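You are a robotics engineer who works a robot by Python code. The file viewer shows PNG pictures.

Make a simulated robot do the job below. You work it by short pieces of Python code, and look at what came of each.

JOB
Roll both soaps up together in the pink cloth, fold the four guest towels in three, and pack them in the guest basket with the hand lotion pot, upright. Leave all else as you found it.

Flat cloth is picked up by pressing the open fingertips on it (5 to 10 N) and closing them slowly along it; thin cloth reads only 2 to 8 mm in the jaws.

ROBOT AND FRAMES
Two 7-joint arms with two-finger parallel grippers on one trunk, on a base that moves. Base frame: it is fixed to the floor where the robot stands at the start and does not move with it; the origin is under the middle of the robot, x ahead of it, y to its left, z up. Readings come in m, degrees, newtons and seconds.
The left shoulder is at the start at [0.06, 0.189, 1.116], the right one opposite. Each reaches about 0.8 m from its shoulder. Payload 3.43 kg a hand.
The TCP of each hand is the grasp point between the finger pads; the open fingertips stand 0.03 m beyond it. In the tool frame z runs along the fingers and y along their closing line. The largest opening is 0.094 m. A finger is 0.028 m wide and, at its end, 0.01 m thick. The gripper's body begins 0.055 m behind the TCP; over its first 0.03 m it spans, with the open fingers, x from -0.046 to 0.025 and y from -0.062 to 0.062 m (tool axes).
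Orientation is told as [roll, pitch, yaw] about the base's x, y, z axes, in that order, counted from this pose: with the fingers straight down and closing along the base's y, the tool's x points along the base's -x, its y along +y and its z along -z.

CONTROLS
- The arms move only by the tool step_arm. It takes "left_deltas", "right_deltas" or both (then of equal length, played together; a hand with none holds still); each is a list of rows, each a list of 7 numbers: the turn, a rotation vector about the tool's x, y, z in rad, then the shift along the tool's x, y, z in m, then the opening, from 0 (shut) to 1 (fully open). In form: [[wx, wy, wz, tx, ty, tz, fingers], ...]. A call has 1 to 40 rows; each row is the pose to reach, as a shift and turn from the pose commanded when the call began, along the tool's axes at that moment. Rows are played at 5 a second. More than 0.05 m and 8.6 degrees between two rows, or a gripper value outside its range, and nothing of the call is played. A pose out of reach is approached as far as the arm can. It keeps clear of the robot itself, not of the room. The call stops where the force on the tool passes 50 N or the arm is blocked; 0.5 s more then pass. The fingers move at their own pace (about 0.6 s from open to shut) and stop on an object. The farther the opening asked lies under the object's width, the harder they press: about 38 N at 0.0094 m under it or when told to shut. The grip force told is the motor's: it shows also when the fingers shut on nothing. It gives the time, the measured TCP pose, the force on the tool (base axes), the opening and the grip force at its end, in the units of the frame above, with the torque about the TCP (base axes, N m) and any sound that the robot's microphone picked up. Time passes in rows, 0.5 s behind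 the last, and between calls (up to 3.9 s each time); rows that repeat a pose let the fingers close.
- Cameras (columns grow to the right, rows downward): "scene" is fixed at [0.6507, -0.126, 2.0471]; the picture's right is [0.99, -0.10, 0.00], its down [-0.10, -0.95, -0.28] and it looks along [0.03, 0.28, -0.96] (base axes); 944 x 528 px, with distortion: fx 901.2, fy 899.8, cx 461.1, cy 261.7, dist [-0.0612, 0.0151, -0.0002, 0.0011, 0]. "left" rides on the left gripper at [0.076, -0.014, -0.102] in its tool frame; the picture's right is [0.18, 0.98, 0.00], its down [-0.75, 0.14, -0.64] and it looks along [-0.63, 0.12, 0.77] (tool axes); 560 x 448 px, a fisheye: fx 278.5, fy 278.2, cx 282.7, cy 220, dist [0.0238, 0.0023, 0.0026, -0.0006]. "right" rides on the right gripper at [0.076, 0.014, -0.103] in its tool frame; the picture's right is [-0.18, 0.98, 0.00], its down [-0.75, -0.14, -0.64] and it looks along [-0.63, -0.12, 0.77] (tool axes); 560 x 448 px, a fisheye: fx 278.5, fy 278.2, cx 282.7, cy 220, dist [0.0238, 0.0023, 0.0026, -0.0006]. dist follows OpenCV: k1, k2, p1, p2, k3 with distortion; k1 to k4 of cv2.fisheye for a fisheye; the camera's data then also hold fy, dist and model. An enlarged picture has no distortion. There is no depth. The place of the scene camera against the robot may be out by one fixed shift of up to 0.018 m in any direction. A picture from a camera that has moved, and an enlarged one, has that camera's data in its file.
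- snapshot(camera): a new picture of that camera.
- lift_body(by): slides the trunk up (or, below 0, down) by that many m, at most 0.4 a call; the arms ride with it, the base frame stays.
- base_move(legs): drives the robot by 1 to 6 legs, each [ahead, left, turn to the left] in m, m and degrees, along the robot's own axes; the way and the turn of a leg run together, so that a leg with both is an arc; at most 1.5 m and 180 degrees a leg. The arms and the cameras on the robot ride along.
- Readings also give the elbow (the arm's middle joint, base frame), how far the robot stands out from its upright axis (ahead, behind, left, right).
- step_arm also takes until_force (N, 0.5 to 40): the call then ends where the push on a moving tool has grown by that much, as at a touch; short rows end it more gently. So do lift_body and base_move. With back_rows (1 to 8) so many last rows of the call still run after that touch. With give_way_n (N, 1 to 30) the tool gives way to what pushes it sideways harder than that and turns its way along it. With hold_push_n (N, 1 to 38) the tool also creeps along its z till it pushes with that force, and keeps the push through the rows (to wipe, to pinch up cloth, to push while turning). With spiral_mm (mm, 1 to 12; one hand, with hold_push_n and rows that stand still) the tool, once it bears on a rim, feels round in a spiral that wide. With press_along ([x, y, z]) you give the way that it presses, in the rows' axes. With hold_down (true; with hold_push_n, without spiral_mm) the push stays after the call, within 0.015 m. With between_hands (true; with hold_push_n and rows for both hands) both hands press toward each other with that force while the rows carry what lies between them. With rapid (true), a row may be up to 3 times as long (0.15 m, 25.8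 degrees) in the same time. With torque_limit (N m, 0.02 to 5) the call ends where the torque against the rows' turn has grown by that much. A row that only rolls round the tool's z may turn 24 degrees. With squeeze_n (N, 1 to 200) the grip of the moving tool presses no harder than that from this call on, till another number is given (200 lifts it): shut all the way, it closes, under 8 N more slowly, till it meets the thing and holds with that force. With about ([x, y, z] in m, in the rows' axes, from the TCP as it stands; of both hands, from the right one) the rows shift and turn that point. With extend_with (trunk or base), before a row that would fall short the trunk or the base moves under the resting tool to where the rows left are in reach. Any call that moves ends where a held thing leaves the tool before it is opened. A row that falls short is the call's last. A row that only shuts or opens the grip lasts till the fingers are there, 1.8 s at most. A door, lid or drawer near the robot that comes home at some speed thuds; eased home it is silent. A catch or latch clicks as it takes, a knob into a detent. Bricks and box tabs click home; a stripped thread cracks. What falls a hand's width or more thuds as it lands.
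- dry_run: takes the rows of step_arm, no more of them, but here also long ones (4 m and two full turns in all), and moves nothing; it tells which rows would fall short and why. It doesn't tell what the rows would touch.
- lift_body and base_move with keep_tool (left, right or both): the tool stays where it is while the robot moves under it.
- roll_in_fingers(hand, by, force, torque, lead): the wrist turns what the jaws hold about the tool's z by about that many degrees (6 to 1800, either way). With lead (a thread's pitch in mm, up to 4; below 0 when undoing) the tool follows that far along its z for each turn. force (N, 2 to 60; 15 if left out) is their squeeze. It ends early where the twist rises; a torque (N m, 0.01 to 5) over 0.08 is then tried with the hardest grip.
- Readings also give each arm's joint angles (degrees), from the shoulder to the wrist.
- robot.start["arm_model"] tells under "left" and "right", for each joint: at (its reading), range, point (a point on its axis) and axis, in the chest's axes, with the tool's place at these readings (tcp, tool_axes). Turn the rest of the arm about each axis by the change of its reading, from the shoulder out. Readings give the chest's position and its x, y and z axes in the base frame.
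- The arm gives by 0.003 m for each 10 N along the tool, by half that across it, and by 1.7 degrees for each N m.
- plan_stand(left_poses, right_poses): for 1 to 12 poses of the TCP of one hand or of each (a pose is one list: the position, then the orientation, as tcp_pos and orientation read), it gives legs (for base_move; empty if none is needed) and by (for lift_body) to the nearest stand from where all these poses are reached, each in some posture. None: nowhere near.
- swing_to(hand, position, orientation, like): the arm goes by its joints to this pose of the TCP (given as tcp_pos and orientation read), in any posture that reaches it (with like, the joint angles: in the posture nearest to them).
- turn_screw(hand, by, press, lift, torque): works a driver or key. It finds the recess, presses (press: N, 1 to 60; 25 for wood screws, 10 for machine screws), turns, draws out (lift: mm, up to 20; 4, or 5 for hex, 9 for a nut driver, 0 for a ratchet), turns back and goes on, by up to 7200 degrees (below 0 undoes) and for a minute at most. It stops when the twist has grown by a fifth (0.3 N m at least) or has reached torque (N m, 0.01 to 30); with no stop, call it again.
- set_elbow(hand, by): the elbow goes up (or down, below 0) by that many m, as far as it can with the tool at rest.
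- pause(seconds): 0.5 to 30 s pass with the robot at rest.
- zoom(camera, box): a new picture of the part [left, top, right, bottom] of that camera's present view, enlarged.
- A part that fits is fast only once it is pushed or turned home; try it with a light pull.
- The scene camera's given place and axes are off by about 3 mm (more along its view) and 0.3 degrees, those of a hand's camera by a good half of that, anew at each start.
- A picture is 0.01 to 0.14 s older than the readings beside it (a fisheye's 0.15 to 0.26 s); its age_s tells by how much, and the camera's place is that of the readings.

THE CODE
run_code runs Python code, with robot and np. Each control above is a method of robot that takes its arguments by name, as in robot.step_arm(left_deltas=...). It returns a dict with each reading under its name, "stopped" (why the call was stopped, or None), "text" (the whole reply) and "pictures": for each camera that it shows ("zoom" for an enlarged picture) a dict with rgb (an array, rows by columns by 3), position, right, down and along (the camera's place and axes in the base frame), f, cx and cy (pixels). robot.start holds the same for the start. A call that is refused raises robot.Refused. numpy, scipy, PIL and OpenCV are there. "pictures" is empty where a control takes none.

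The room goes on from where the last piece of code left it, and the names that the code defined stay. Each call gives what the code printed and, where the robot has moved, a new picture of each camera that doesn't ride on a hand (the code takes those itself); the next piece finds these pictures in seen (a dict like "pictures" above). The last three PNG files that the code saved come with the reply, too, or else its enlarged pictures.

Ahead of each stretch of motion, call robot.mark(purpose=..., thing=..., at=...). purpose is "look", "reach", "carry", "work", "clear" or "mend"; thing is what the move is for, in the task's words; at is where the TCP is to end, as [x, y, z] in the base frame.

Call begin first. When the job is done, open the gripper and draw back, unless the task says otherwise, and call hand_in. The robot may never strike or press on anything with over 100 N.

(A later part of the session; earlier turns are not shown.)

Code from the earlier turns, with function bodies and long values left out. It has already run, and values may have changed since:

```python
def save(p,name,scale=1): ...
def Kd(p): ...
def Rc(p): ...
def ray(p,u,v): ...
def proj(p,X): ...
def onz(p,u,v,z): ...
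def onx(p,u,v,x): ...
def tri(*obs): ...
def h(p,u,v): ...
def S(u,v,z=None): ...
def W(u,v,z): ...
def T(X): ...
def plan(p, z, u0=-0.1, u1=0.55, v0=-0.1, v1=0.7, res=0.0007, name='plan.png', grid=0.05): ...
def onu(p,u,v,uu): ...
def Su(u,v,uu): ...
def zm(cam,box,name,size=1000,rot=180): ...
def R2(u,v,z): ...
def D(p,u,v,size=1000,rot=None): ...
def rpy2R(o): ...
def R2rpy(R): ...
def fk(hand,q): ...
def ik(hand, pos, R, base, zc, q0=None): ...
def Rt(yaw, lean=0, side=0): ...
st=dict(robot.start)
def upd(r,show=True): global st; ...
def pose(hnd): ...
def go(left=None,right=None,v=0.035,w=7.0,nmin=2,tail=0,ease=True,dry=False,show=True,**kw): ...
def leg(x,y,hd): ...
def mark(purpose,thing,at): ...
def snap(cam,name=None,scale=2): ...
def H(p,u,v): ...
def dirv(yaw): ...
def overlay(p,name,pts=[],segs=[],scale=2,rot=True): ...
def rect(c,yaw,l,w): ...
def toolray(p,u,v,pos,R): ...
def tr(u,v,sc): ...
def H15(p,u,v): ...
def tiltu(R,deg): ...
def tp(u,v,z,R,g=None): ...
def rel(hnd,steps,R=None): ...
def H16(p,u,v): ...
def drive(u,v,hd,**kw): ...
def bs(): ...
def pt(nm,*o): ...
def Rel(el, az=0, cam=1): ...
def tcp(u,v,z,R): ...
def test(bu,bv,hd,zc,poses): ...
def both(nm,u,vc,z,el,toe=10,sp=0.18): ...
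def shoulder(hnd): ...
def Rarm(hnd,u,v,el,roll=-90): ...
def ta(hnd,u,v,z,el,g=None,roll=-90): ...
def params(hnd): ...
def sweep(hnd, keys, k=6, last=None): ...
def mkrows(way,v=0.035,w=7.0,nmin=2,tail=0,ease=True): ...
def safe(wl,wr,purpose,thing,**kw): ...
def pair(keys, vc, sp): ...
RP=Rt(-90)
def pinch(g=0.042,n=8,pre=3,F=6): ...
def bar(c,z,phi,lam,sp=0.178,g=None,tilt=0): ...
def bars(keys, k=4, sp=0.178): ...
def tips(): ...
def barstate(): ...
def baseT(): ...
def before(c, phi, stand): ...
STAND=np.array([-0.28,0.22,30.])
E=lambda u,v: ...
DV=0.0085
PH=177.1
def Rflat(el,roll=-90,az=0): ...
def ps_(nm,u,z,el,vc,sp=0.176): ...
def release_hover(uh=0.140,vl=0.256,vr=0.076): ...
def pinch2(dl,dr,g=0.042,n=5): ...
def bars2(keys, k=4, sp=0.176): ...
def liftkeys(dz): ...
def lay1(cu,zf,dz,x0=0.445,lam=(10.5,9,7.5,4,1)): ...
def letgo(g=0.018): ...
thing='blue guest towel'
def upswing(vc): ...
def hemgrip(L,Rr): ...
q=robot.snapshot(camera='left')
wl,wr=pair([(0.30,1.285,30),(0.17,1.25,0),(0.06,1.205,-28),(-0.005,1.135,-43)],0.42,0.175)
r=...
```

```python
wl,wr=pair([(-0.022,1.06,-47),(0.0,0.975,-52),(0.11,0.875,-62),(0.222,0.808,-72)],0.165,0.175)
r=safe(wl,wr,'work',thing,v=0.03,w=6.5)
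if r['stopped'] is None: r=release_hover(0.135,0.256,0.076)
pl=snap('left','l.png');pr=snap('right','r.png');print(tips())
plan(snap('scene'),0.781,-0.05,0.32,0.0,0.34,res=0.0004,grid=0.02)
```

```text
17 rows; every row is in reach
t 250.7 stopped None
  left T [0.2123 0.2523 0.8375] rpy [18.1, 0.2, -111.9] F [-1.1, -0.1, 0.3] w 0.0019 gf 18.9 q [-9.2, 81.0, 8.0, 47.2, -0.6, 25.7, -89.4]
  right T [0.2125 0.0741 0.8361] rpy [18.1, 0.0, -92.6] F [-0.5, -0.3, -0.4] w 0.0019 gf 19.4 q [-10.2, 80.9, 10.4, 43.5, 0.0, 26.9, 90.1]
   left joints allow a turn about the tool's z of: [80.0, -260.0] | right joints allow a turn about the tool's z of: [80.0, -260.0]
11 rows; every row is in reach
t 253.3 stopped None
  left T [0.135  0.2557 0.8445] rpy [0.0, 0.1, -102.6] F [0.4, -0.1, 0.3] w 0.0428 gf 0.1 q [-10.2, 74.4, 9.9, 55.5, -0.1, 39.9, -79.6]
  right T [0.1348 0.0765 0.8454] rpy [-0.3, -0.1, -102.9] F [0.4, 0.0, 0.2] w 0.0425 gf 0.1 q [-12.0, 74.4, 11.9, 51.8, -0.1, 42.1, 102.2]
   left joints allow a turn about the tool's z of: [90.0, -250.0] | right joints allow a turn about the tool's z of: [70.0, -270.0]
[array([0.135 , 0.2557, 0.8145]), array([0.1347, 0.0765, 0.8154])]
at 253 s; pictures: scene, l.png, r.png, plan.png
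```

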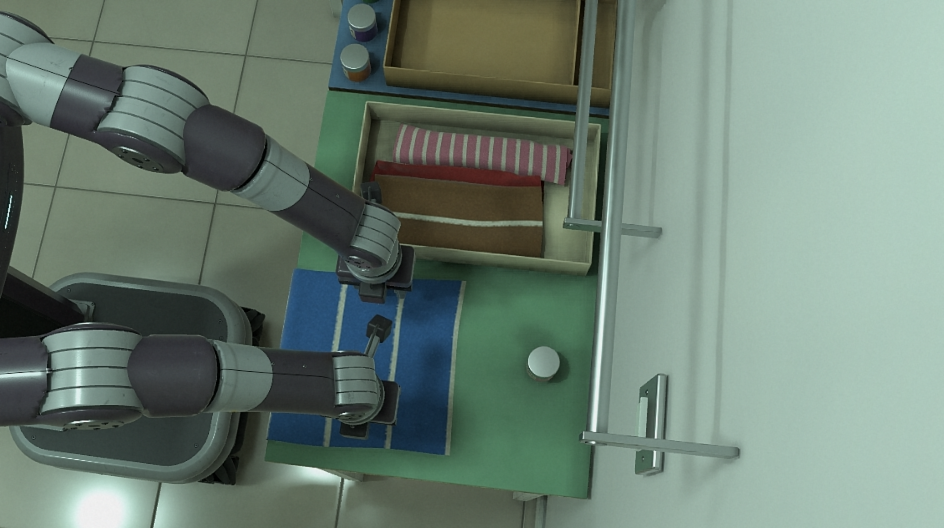

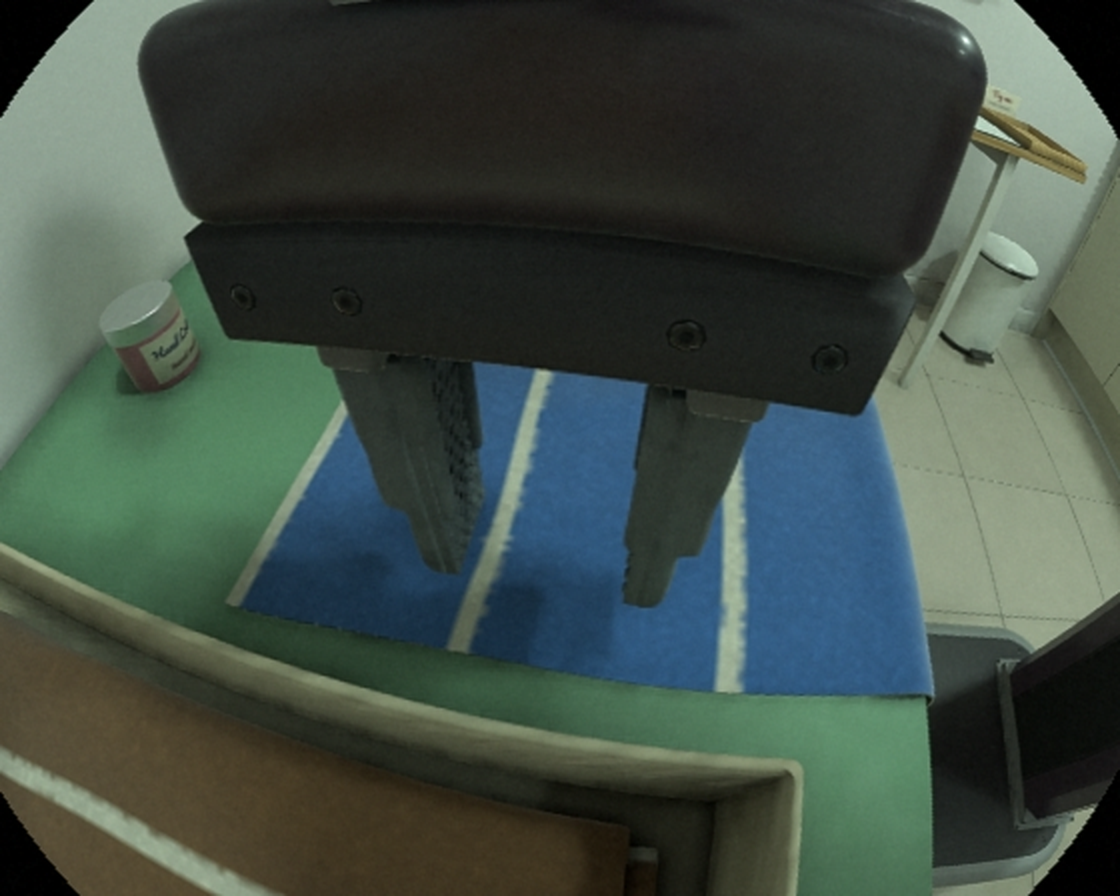

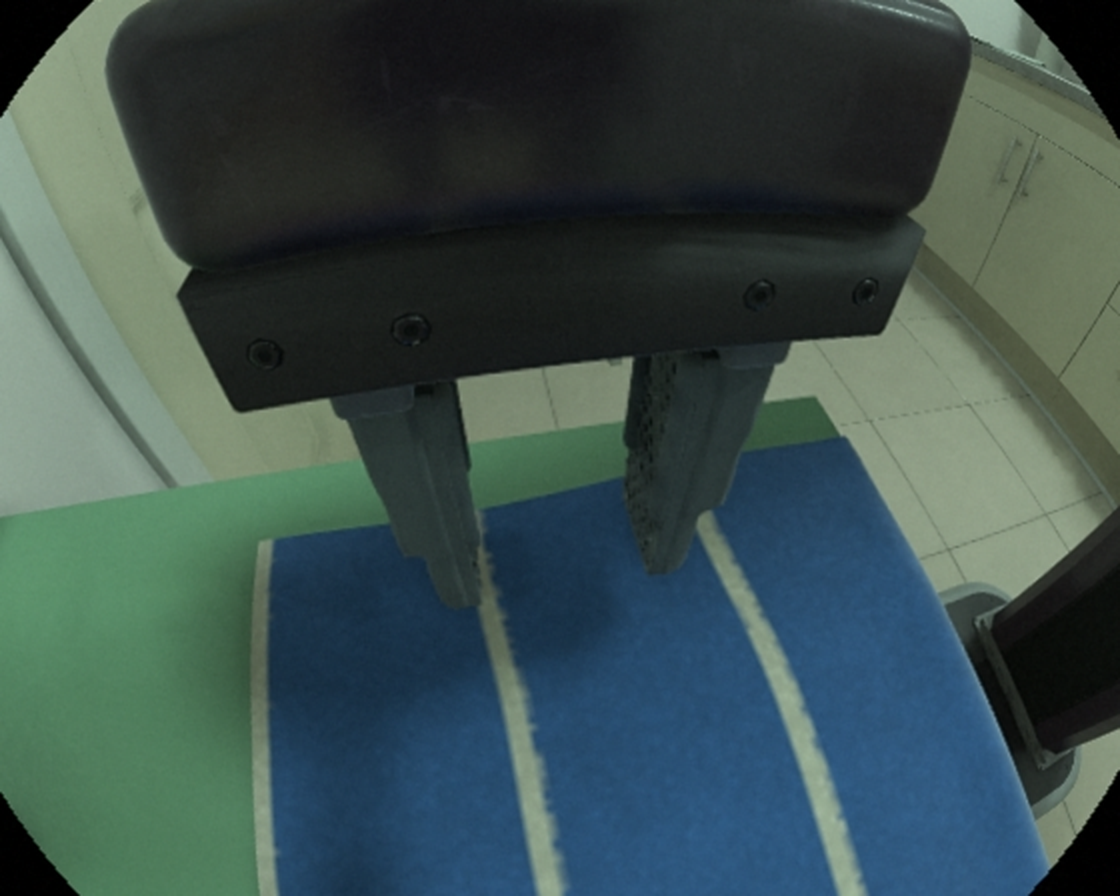

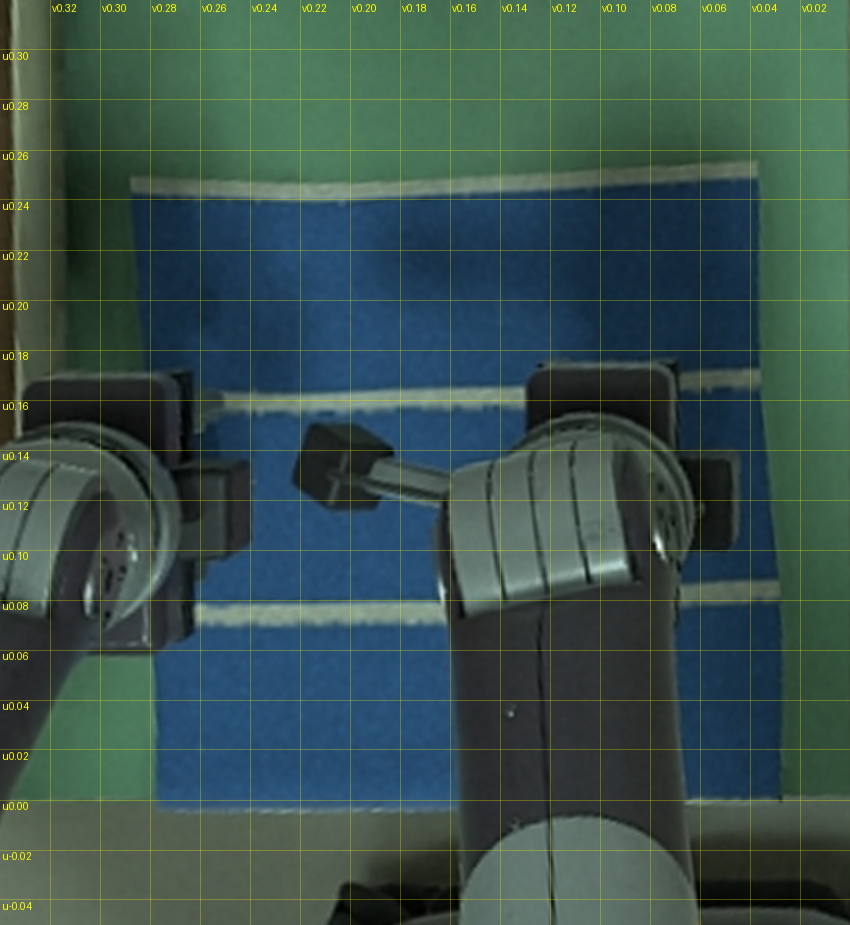

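```python
for nm,p,pts,z in (('L',pl,[(226,602),(272,522),(458,651),(500,540),(728,691),(733,590),(930,694)],0.782),('R',pr,[(258,542),(251,680),(478,512),(515,670),(708,520),(775,650),(845,437)],0.779)):
    print(nm,[T(onz(*H(p,*q),z))[:2].round(4).tolist() for q in pts])
```

```text
L [[0.2468, 0.2842], [0.2442, 0.2485], [0.1599, 0.2794], [0.1566, 0.2373], [0.0762, 0.2786], [0.0758, 0.2433], [0.0033, 0.2755]]
R [[0.2415, 0.035], [0.2391, 0.0903], [0.1548, 0.035], [0.1506, 0.0968], [0.0719, 0.0548], [0.0664, 0.1092], [-0.0083, 0.0271]]
at 253 s; pictures: none, as the robot has not moved
```

```python
def press(L,Rr):
    wl=[tp(L[0],L[1],0.792,RP,0.042),tp(L[0],L[1],L[2],RP,0.042)]
    wr=[tp(Rr[0],Rr[1],0.789,RP,0.042),tp(Rr[0],Rr[1],Rr[2],RP,0.042)]
    return safe(wl,wr,'reach',thing,v=[0.014,0.006],squeeze_n=25)
r=press((0.134,0.249,0.7790),(0.130,0.069,0.7754))
fl,fr=st['left_ft_force'][2],st['right_ft_force'][2]
r=pinch2(float(np.clip((7-fl)*0.0003,-0.001,0.0015)),float(np.clip((7.5-fr)*0.0003,-0.001,0.0015)),n=4)
pl=snap('left','l.png');pr=snap('right','r.png');print(tips())
```

```text
6 rows; every row is in reach
t 255.5 stopped None
  left T [0.1345 0.249  0.8116] rpy [0.2, -0.2, -102.6] F [-1.6, 1.9, 9.1] w 0.0422 gf 0.0 q [-10.8, 81.2, 8.7, 49.9, 0.2, 39.9, -79.3]
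  right T [0.1308 0.0687 0.8081] rpy [0.2, 0.0, -102.3] F [0.8, -0.3, 5.8] w 0.0415 gf 0.1 q [-11.2, 80.1, 11.8, 48.1, -0.1, 39.7, 100.9]
   left joints allow a turn about the tool's z of: [90.0, -250.0] | right joints allow a turn about the tool's z of: [70.0, -270.0]
t 268.0 stopped None
  left T [0.1347 0.249  0.8117] rpy [-0.1, -0.2, -102.6] F [0.8, 0.6, 4.5] w 0.0022 gf 22.5 q [-10.8, 81.4, 8.5, 49.6, 0.2, 40.5, -79.2]
  right T [0.1308 0.0689 0.8079] rpy [0.4, 0.0, -102.2] F [0.2, -0.1, 6.6] w 0.0077 gf 24.1 q [-11.3, 79.8, 12.1, 48.4, -0.2, 39.2, 100.9]
   left joints allow a turn about the tool's z of: [90.0, -250.0] | right joints allow a turn about the tool's z of: [70.0, -270.0]
[array([0.1347, 0.2489, 0.7817]), array([0.131 , 0.0689, 0.7779])]
at 268 s; pictures: scene, l.png, r.png
```

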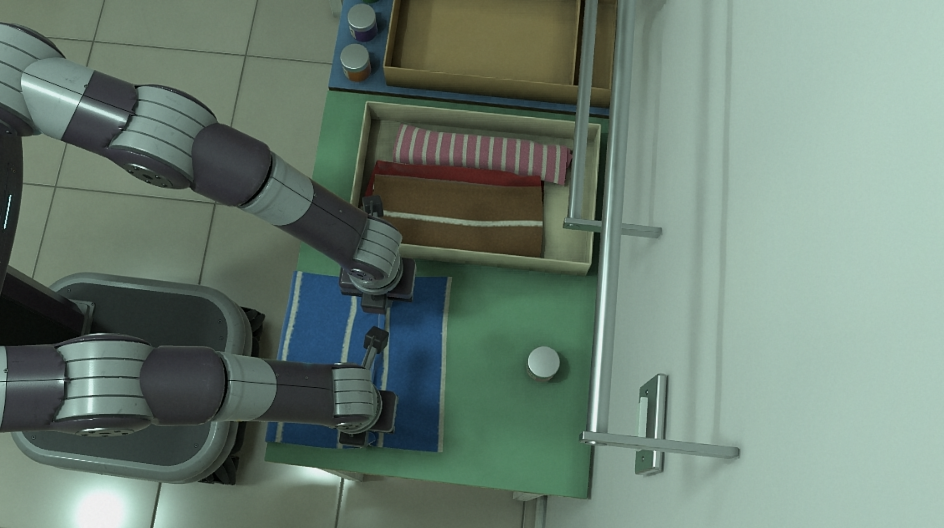

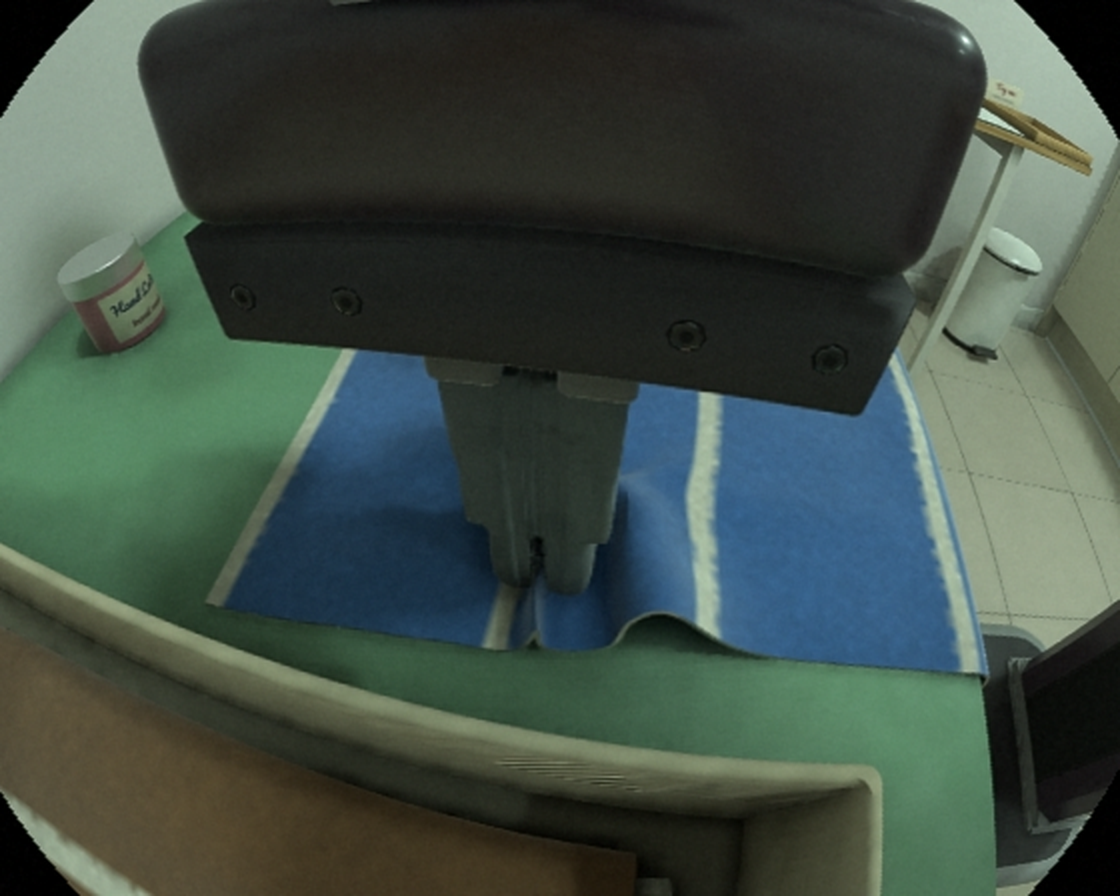

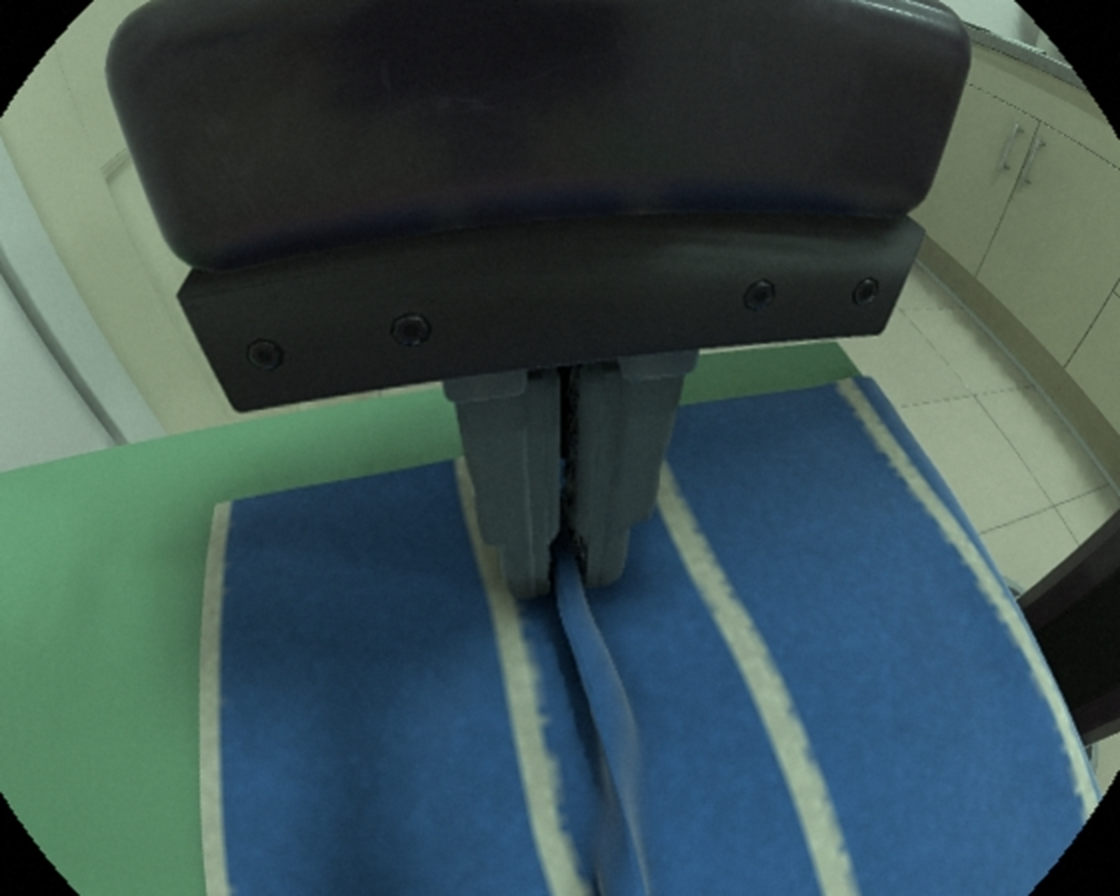

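```python
a=zm('right',[235,110,315,190],'zr.png',800);b=zm('left',[235,105,335,185],'zl.png',1000)
for nm,p,pts,z in (('L',pl,[(206,602),(262,505),(495,648),(710,632),(968,672)],0.782),('R',pr,[(216,505),(202,680),(460,460),(517,660),(668,480),(760,660),(845,383)],0.779)):
    print(nm,[T(onz(*H(p,*q),z))[:2].round(4).tolist() for q in pts])
```

```text
L [[0.2278, 0.2889], [0.2259, 0.2534], [0.143, 0.2803], [0.0903, 0.267], [0.0117, 0.273]]
R [[0.2367, 0.0372], [0.2316, 0.0965], [0.154, 0.0331], [0.1455, 0.0992], [0.093, 0.0525], [0.0859, 0.1124], [0.0089, 0.0216]]
at 268 s; pictures: zr.png, zl.png
```

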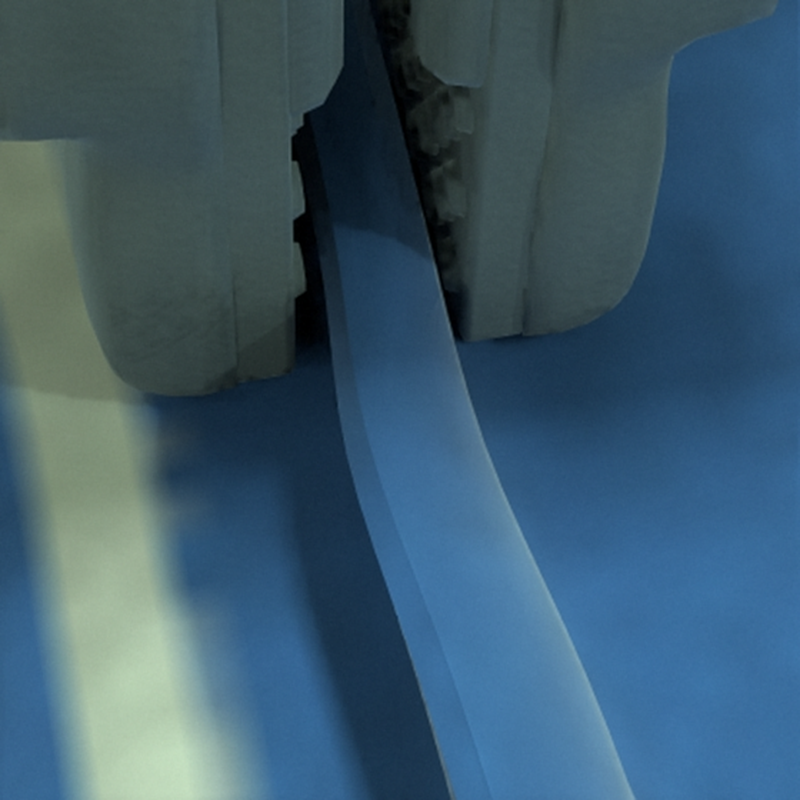

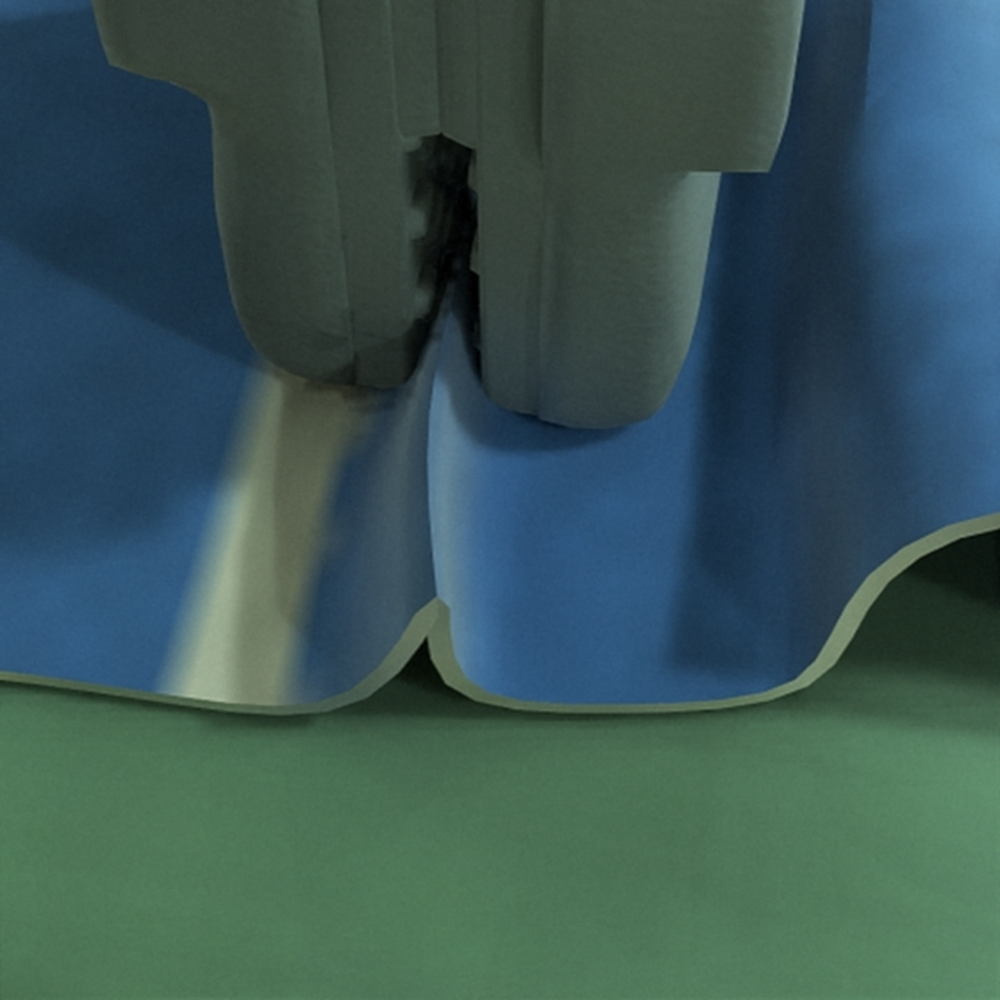

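```python
keys=liftkeys(-0.014);keys[-1]=(*keys[-1][:2],1.082,*keys[-1][3:])
wl,wr=bars2(keys,sp=0.175)
r=safe(wl,wr,'carry',thing,v=[0.014]*4+[0.026]*12,w=6)
pl=snap('left','l0.png')
if r['stopped'] is None and min(st['left_gripper_width'],st['right_gripper_width'])>0.0012:
    mark('carry',thing,W(0.085,0.43,1.115));r=drive(*STAND)
pl=snap('left','l.png');pz=zm('scene',[295,50,555,190],'z.png',1300);b=zm('left',[245,30,335,140],'zl.png',900);print(tips(),barstate())
```

```text
19 rows; every row is in reach
t 272.6 stopped None
  left T [-0.0211  0.1593  1.1167] rpy [0.0, -12.1, -43.1] F [0.7, -1.1, -0.2] w 0.0022 gf 23.1 q [-27.7, 12.8, 16.4, 106.6, 1.0, 31.9, -3.4]
  right T [0.1304 0.0692 1.1018] rpy [-0.1, -11.5, -43.3] F [-1.9, 1.1, -0.1] w 0.0025 gf 22.7 q [-14.6, 36.9, 11.4, 73.8, -10.7, 50.1, 51.4]
   left joints allow a turn about the tool's z of: [170.0, -170.0] | right joints allow a turn about the tool's z of: [120.0, -220.0]
t 275.4 stopped None
  left T [0.0771 0.4297 1.1161] rpy [-0.1, -12.0, -12.8] F [0.6, -0.5, 0.3] w 0.0022 gf 23.3 q [-27.7, 12.9, 16.4, 106.6, 1.0, 32.0, -3.6]
  right T [0.2534 0.4284 1.1008] rpy [-0.1, -11.5, -13.0] F [-1.6, 0.3, -0.2] w 0.0025 gf 23.6 q [-14.5, 37.0, 11.4, 73.8, -10.7, 50.0, 51.5]
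base T [-0.281   0.2197] hd 30.2 chest z 1.2115
[array([0.0833, 0.4297, 1.0868]), array([0.2594, 0.4283, 1.0714])] [np.float64(0.17137606494056415), np.float64(0.428978746814991), np.float64(1.0790789601543893), np.float64(179.54953157932133), np.float64(0.17609344033501115)]
at 277 s; pictures: scene, l.png, z.png, zl.png
```

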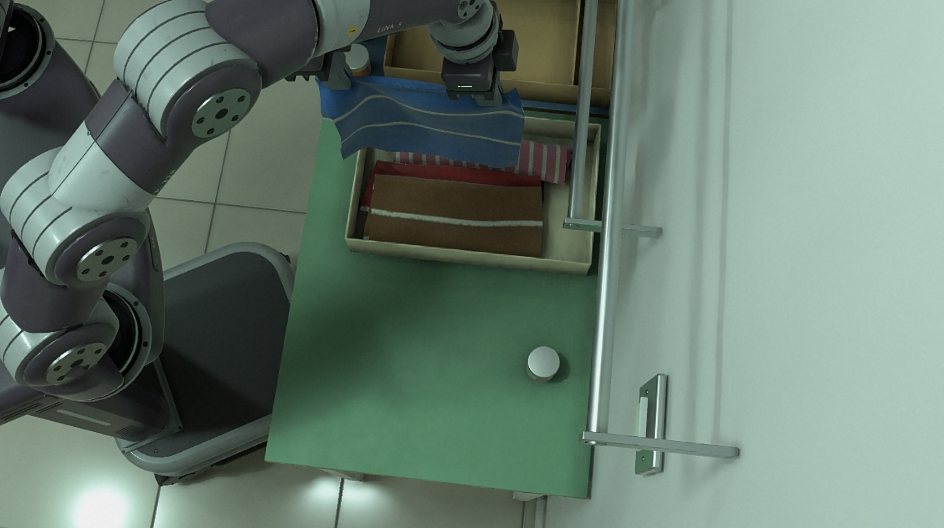

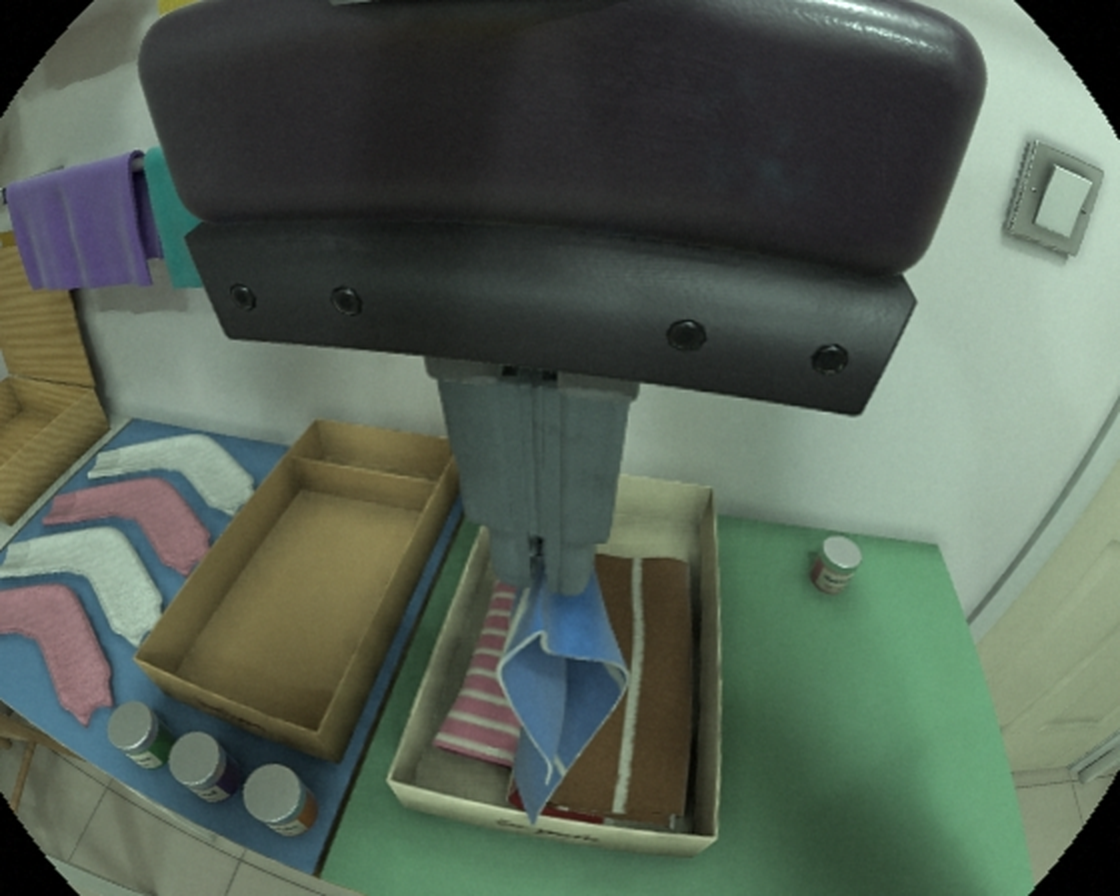

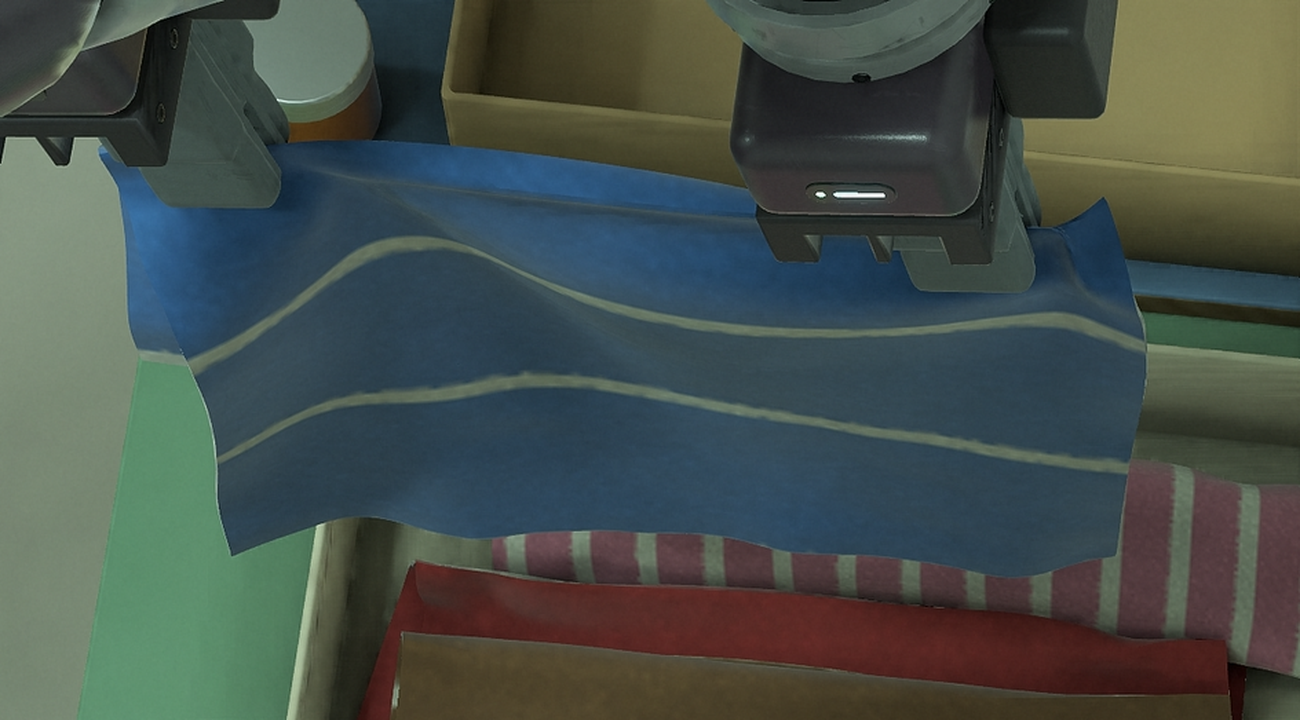

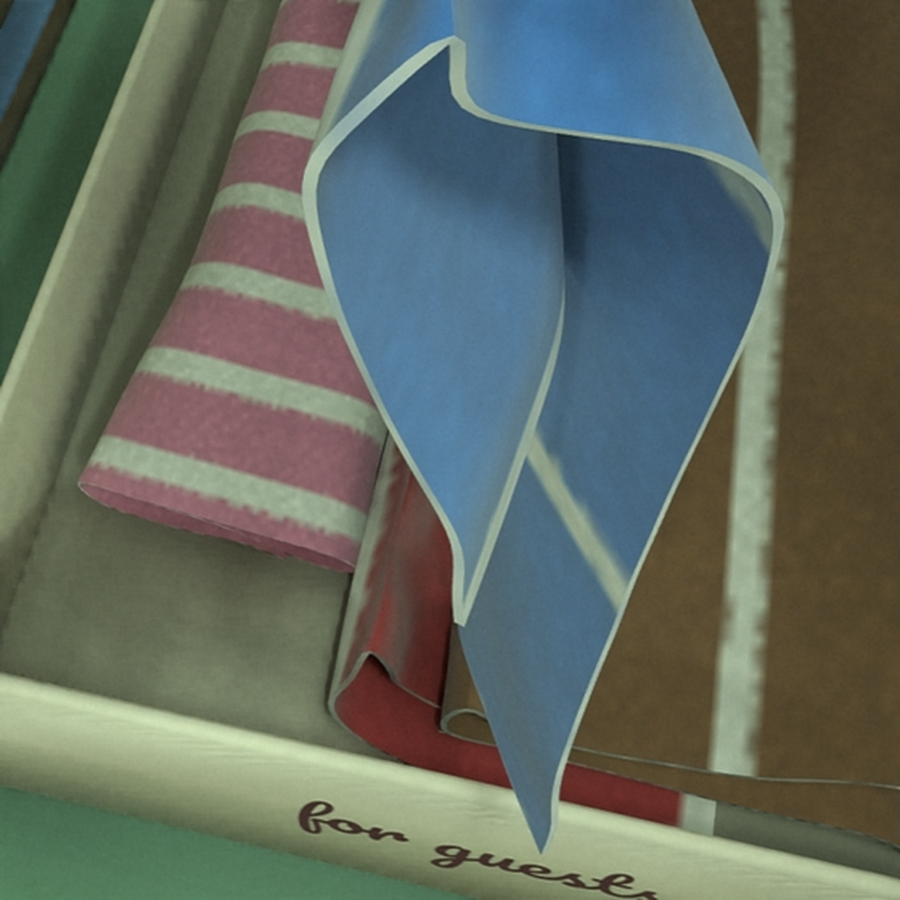

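```python
ps=snap('scene')
for z in (0.855,0.865): print(z,T(onz(*D(pz,232,555,1300),z)),T(onz(*D(pz,520,533,1300),z)),T(onz(*D(pz,1010,577,1300),z)),T(onz(*D(pz,1116,555,1300),z)))
print('near corner',T(tri(D(pz,232,555,1300),D(b,542,852,900))[0]),'C corner',T(tri(D(pz,137,358,1300),D(b,460,623,900))[0]))
s0=barstate();a,b_=tips();dz=-0.014
keys=[(s0[0],s0[1],s0[2],s0[3],12,0,b_[2]-a[2],s0[4]),(0.212,0.449-DV,1.062,PH,11.5,0,dz),(0.217,0.451-DV,1.018,PH,10,0,dz),(0.217,0.434-DV,0.990,PH,8.5,0,dz),(0.218,0.393-DV,0.949,PH,6.5,0,-0.012),(0.219,0.352-DV,0.912,PH,5,0,-0.006),(0.219,0.342-DV,0.902,PH,4.5,0,-0.003)]
wl,wr=bars2(keys,sp=0.175)
r=go(wl,wr,v=[0.012]*4+[0.013]*4+[0.014]*16,dry=True)
```

```text
0.855 [0.0526 0.4267 0.855 ] [0.1338 0.4432 0.855 ] [0.275  0.4463 0.855 ] [0.3045 0.4567 0.855 ]
0.865 [0.0546 0.4226 0.865 ] [0.135 0.439 0.865] [0.2751 0.4421 0.865 ] [0.3043 0.4524 0.865 ]
near corner [0.0585 0.4118 0.8896] C corner [0.0478 0.4225 0.995 ]
21 rows; every row is in reach
at 278 s; pictures: scene
```

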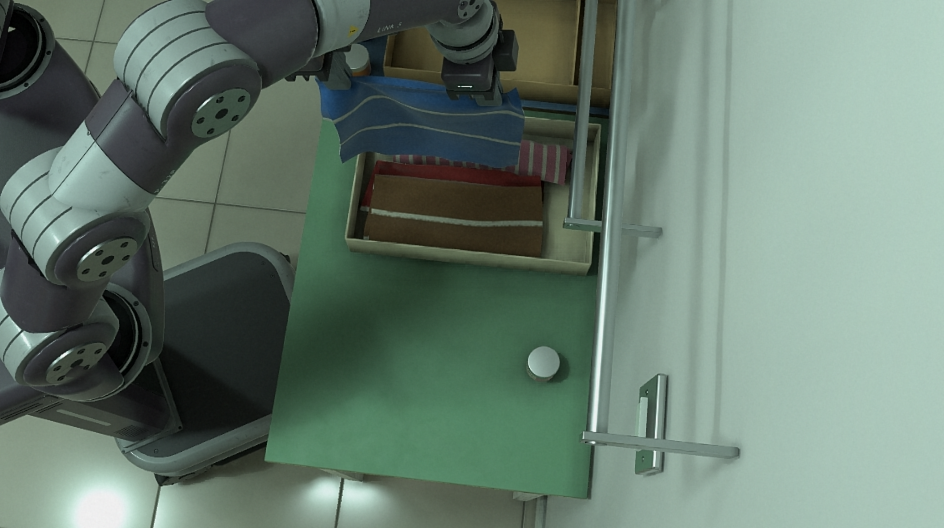

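```python
P2=175.3
keys=[(s0[0],s0[1],s0[2],s0[3],12,0,b_[2]-a[2],s0[4]),(0.212,0.448-DV,1.062,P2,11.5,0,dz),(0.217,0.449-DV,1.018,P2,10,0,dz),(0.217,0.432-DV,0.990,P2,8.5,0,dz),(0.218,0.392-DV,0.949,P2,6.5,0,-0.012),(0.219,0.351-DV,0.913,176,5,0,-0.006),(0.219,0.341-DV,0.903,176,4.5,0,-0.003)]
wl,wr=bars2(keys,sp=0.175)
r=safe(wl,wr,'work',thing,v=[0.012]*4+[0.013]*4+[0.014]*16)
pl=snap('left','l.png');pr=snap('right','r.png');b=zm('left',[235,45,335,145],'zl.png',1000);print(tips())
```

```text
21 rows; every row is in reach
t 283.4 stopped None
  left T [0.1294 0.3382 0.9349] rpy [0.2, -4.7, -16.7] F [1.4, -0.3, 0.7] w 0.0022 gf 23.3 q [-39.9, 45.8, 20.2, 83.4, -1.5, 25.8, 7.0]
  right T [0.303  0.3265 0.932 ] rpy [0.0, -4.7, -16.5] F [-1.5, 0.6, -0.1] w 0.0025 gf 22.4 q [0.2, 52.3, 18.9, 70.2, -4.7, 34.8, 37.6]
   left joints allow a turn about the tool's z of: [170.0, -160.0] | right joints allow a turn about the tool's z of: [130.0, -210.0]
[array([0.1319, 0.3381, 0.905 ]), array([0.3054, 0.3264, 0.9021])]
at 283 s; pictures: scene, l.png, r.png, zl.png
```

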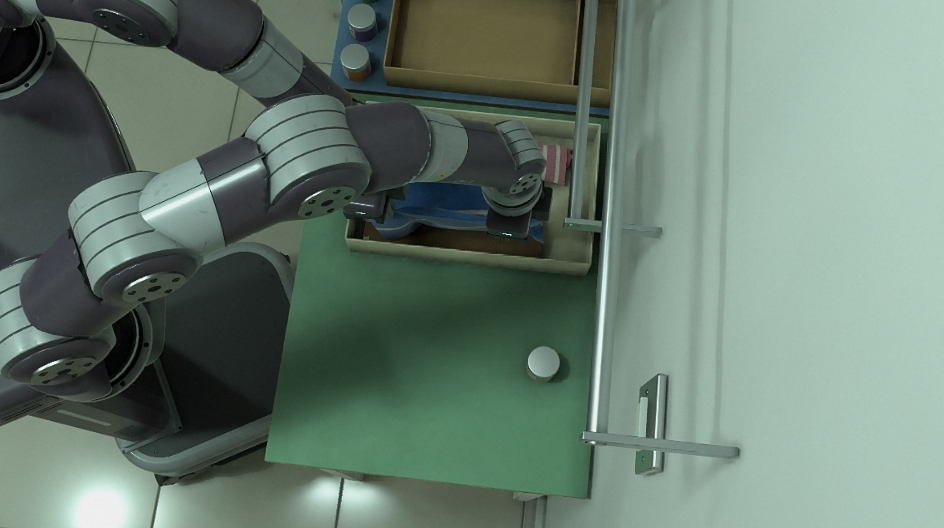

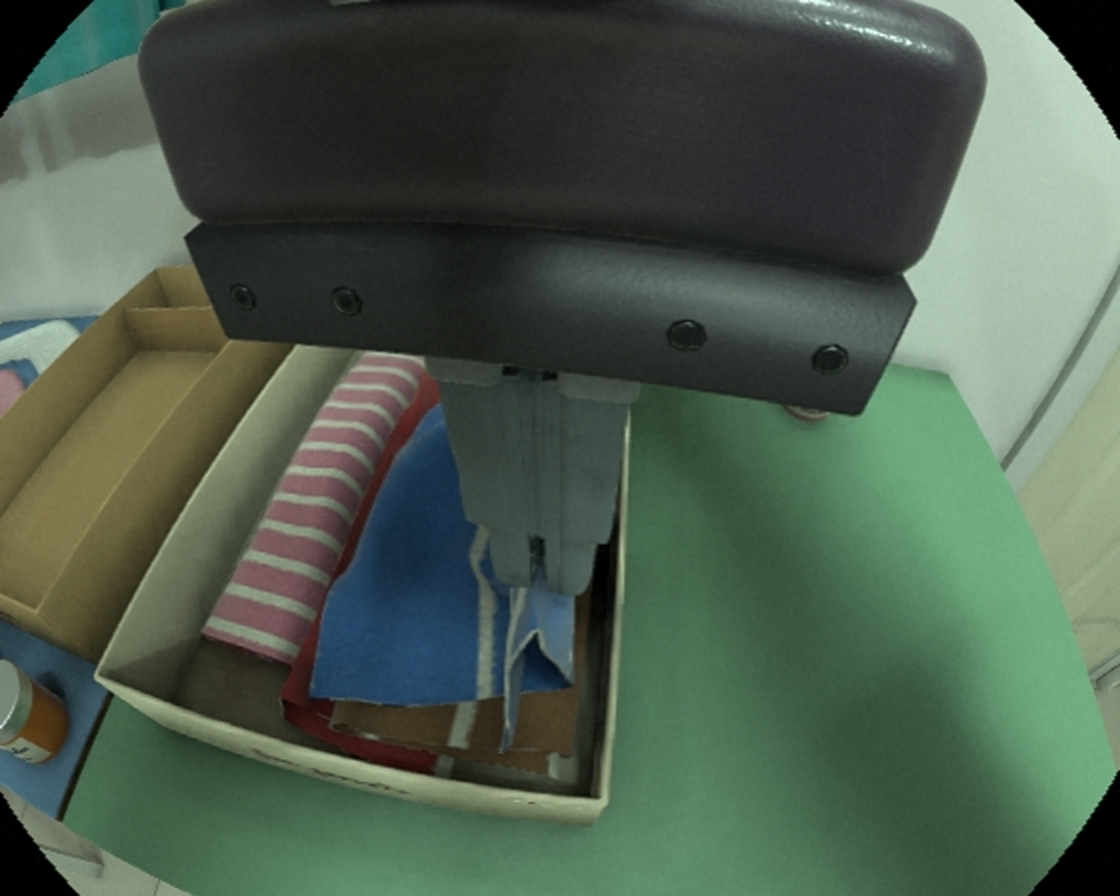

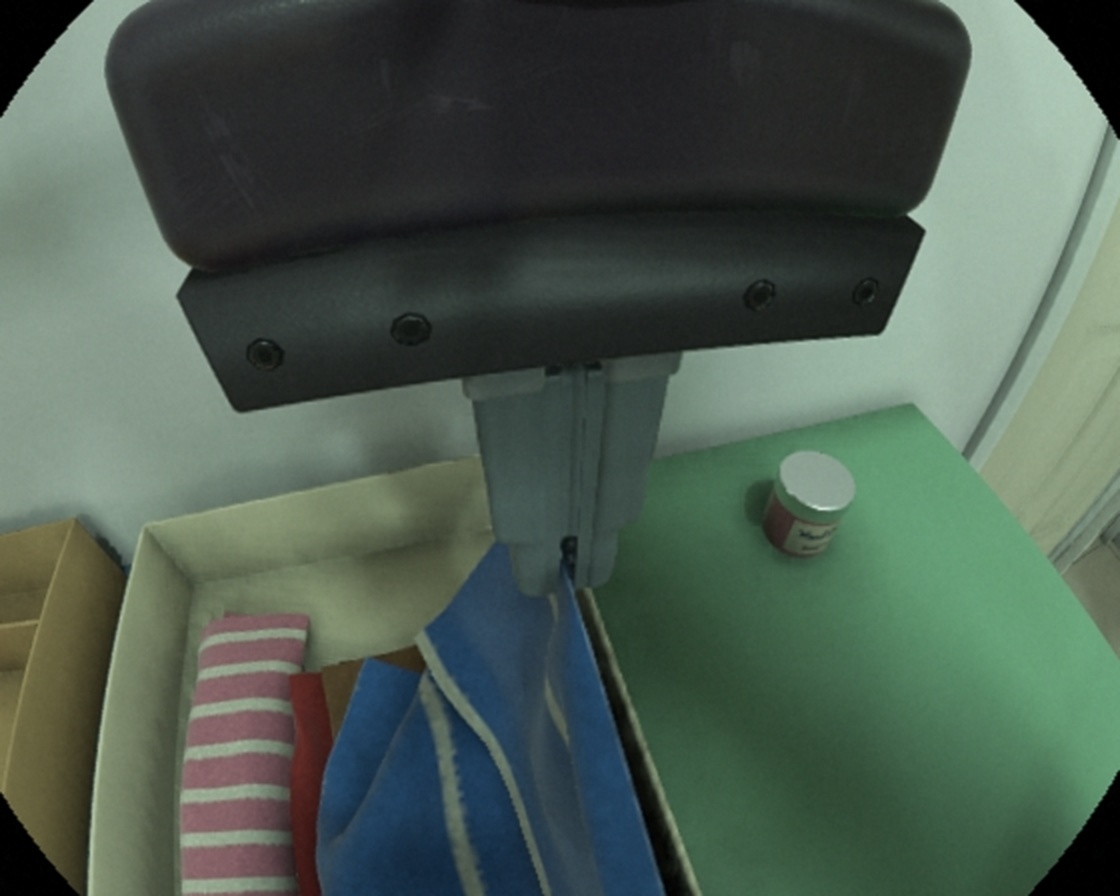

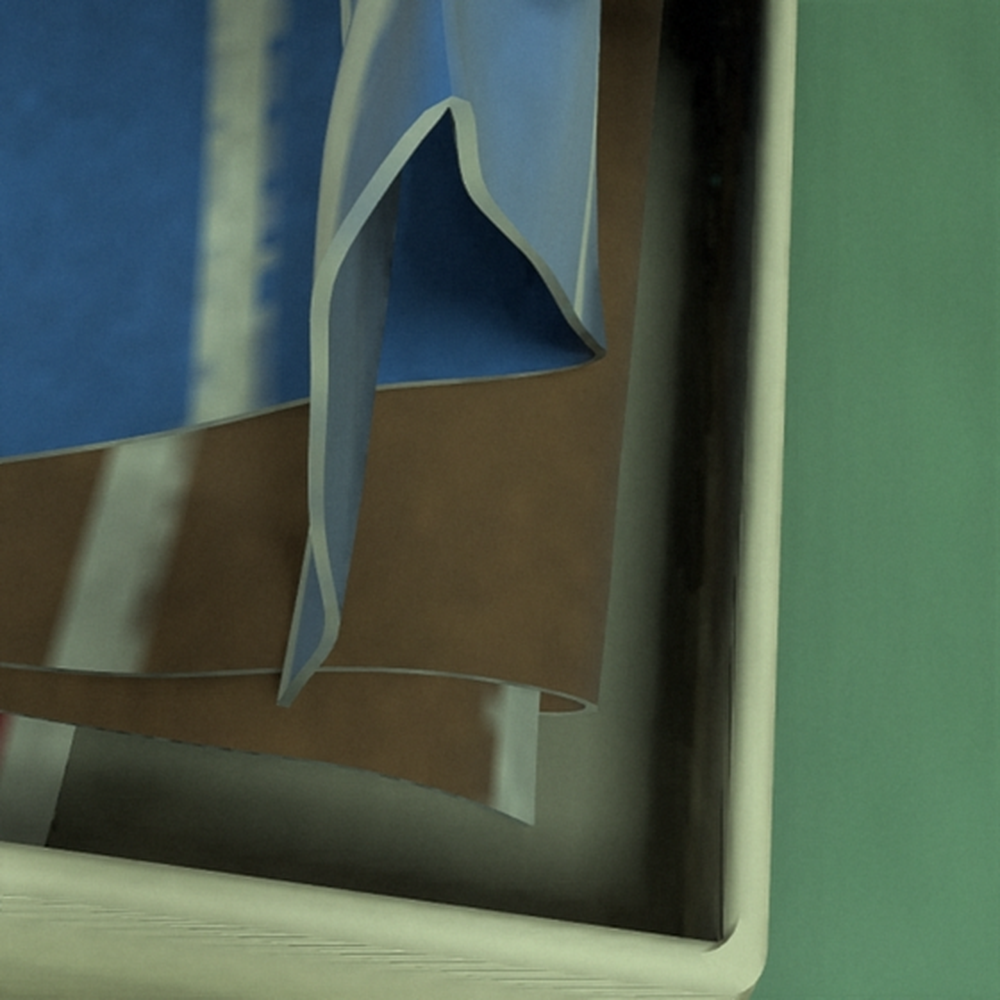

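```python
pz=zm('scene',[345,150,575,280],'z.png',1400);a=zm('right',[260,0,420,160],'zr.png',1000);b=zm('left',[250,60,430,260],'zl.png',1000)
```

```text
at 283 s; pictures: z.png, zr.png, zl.png
```

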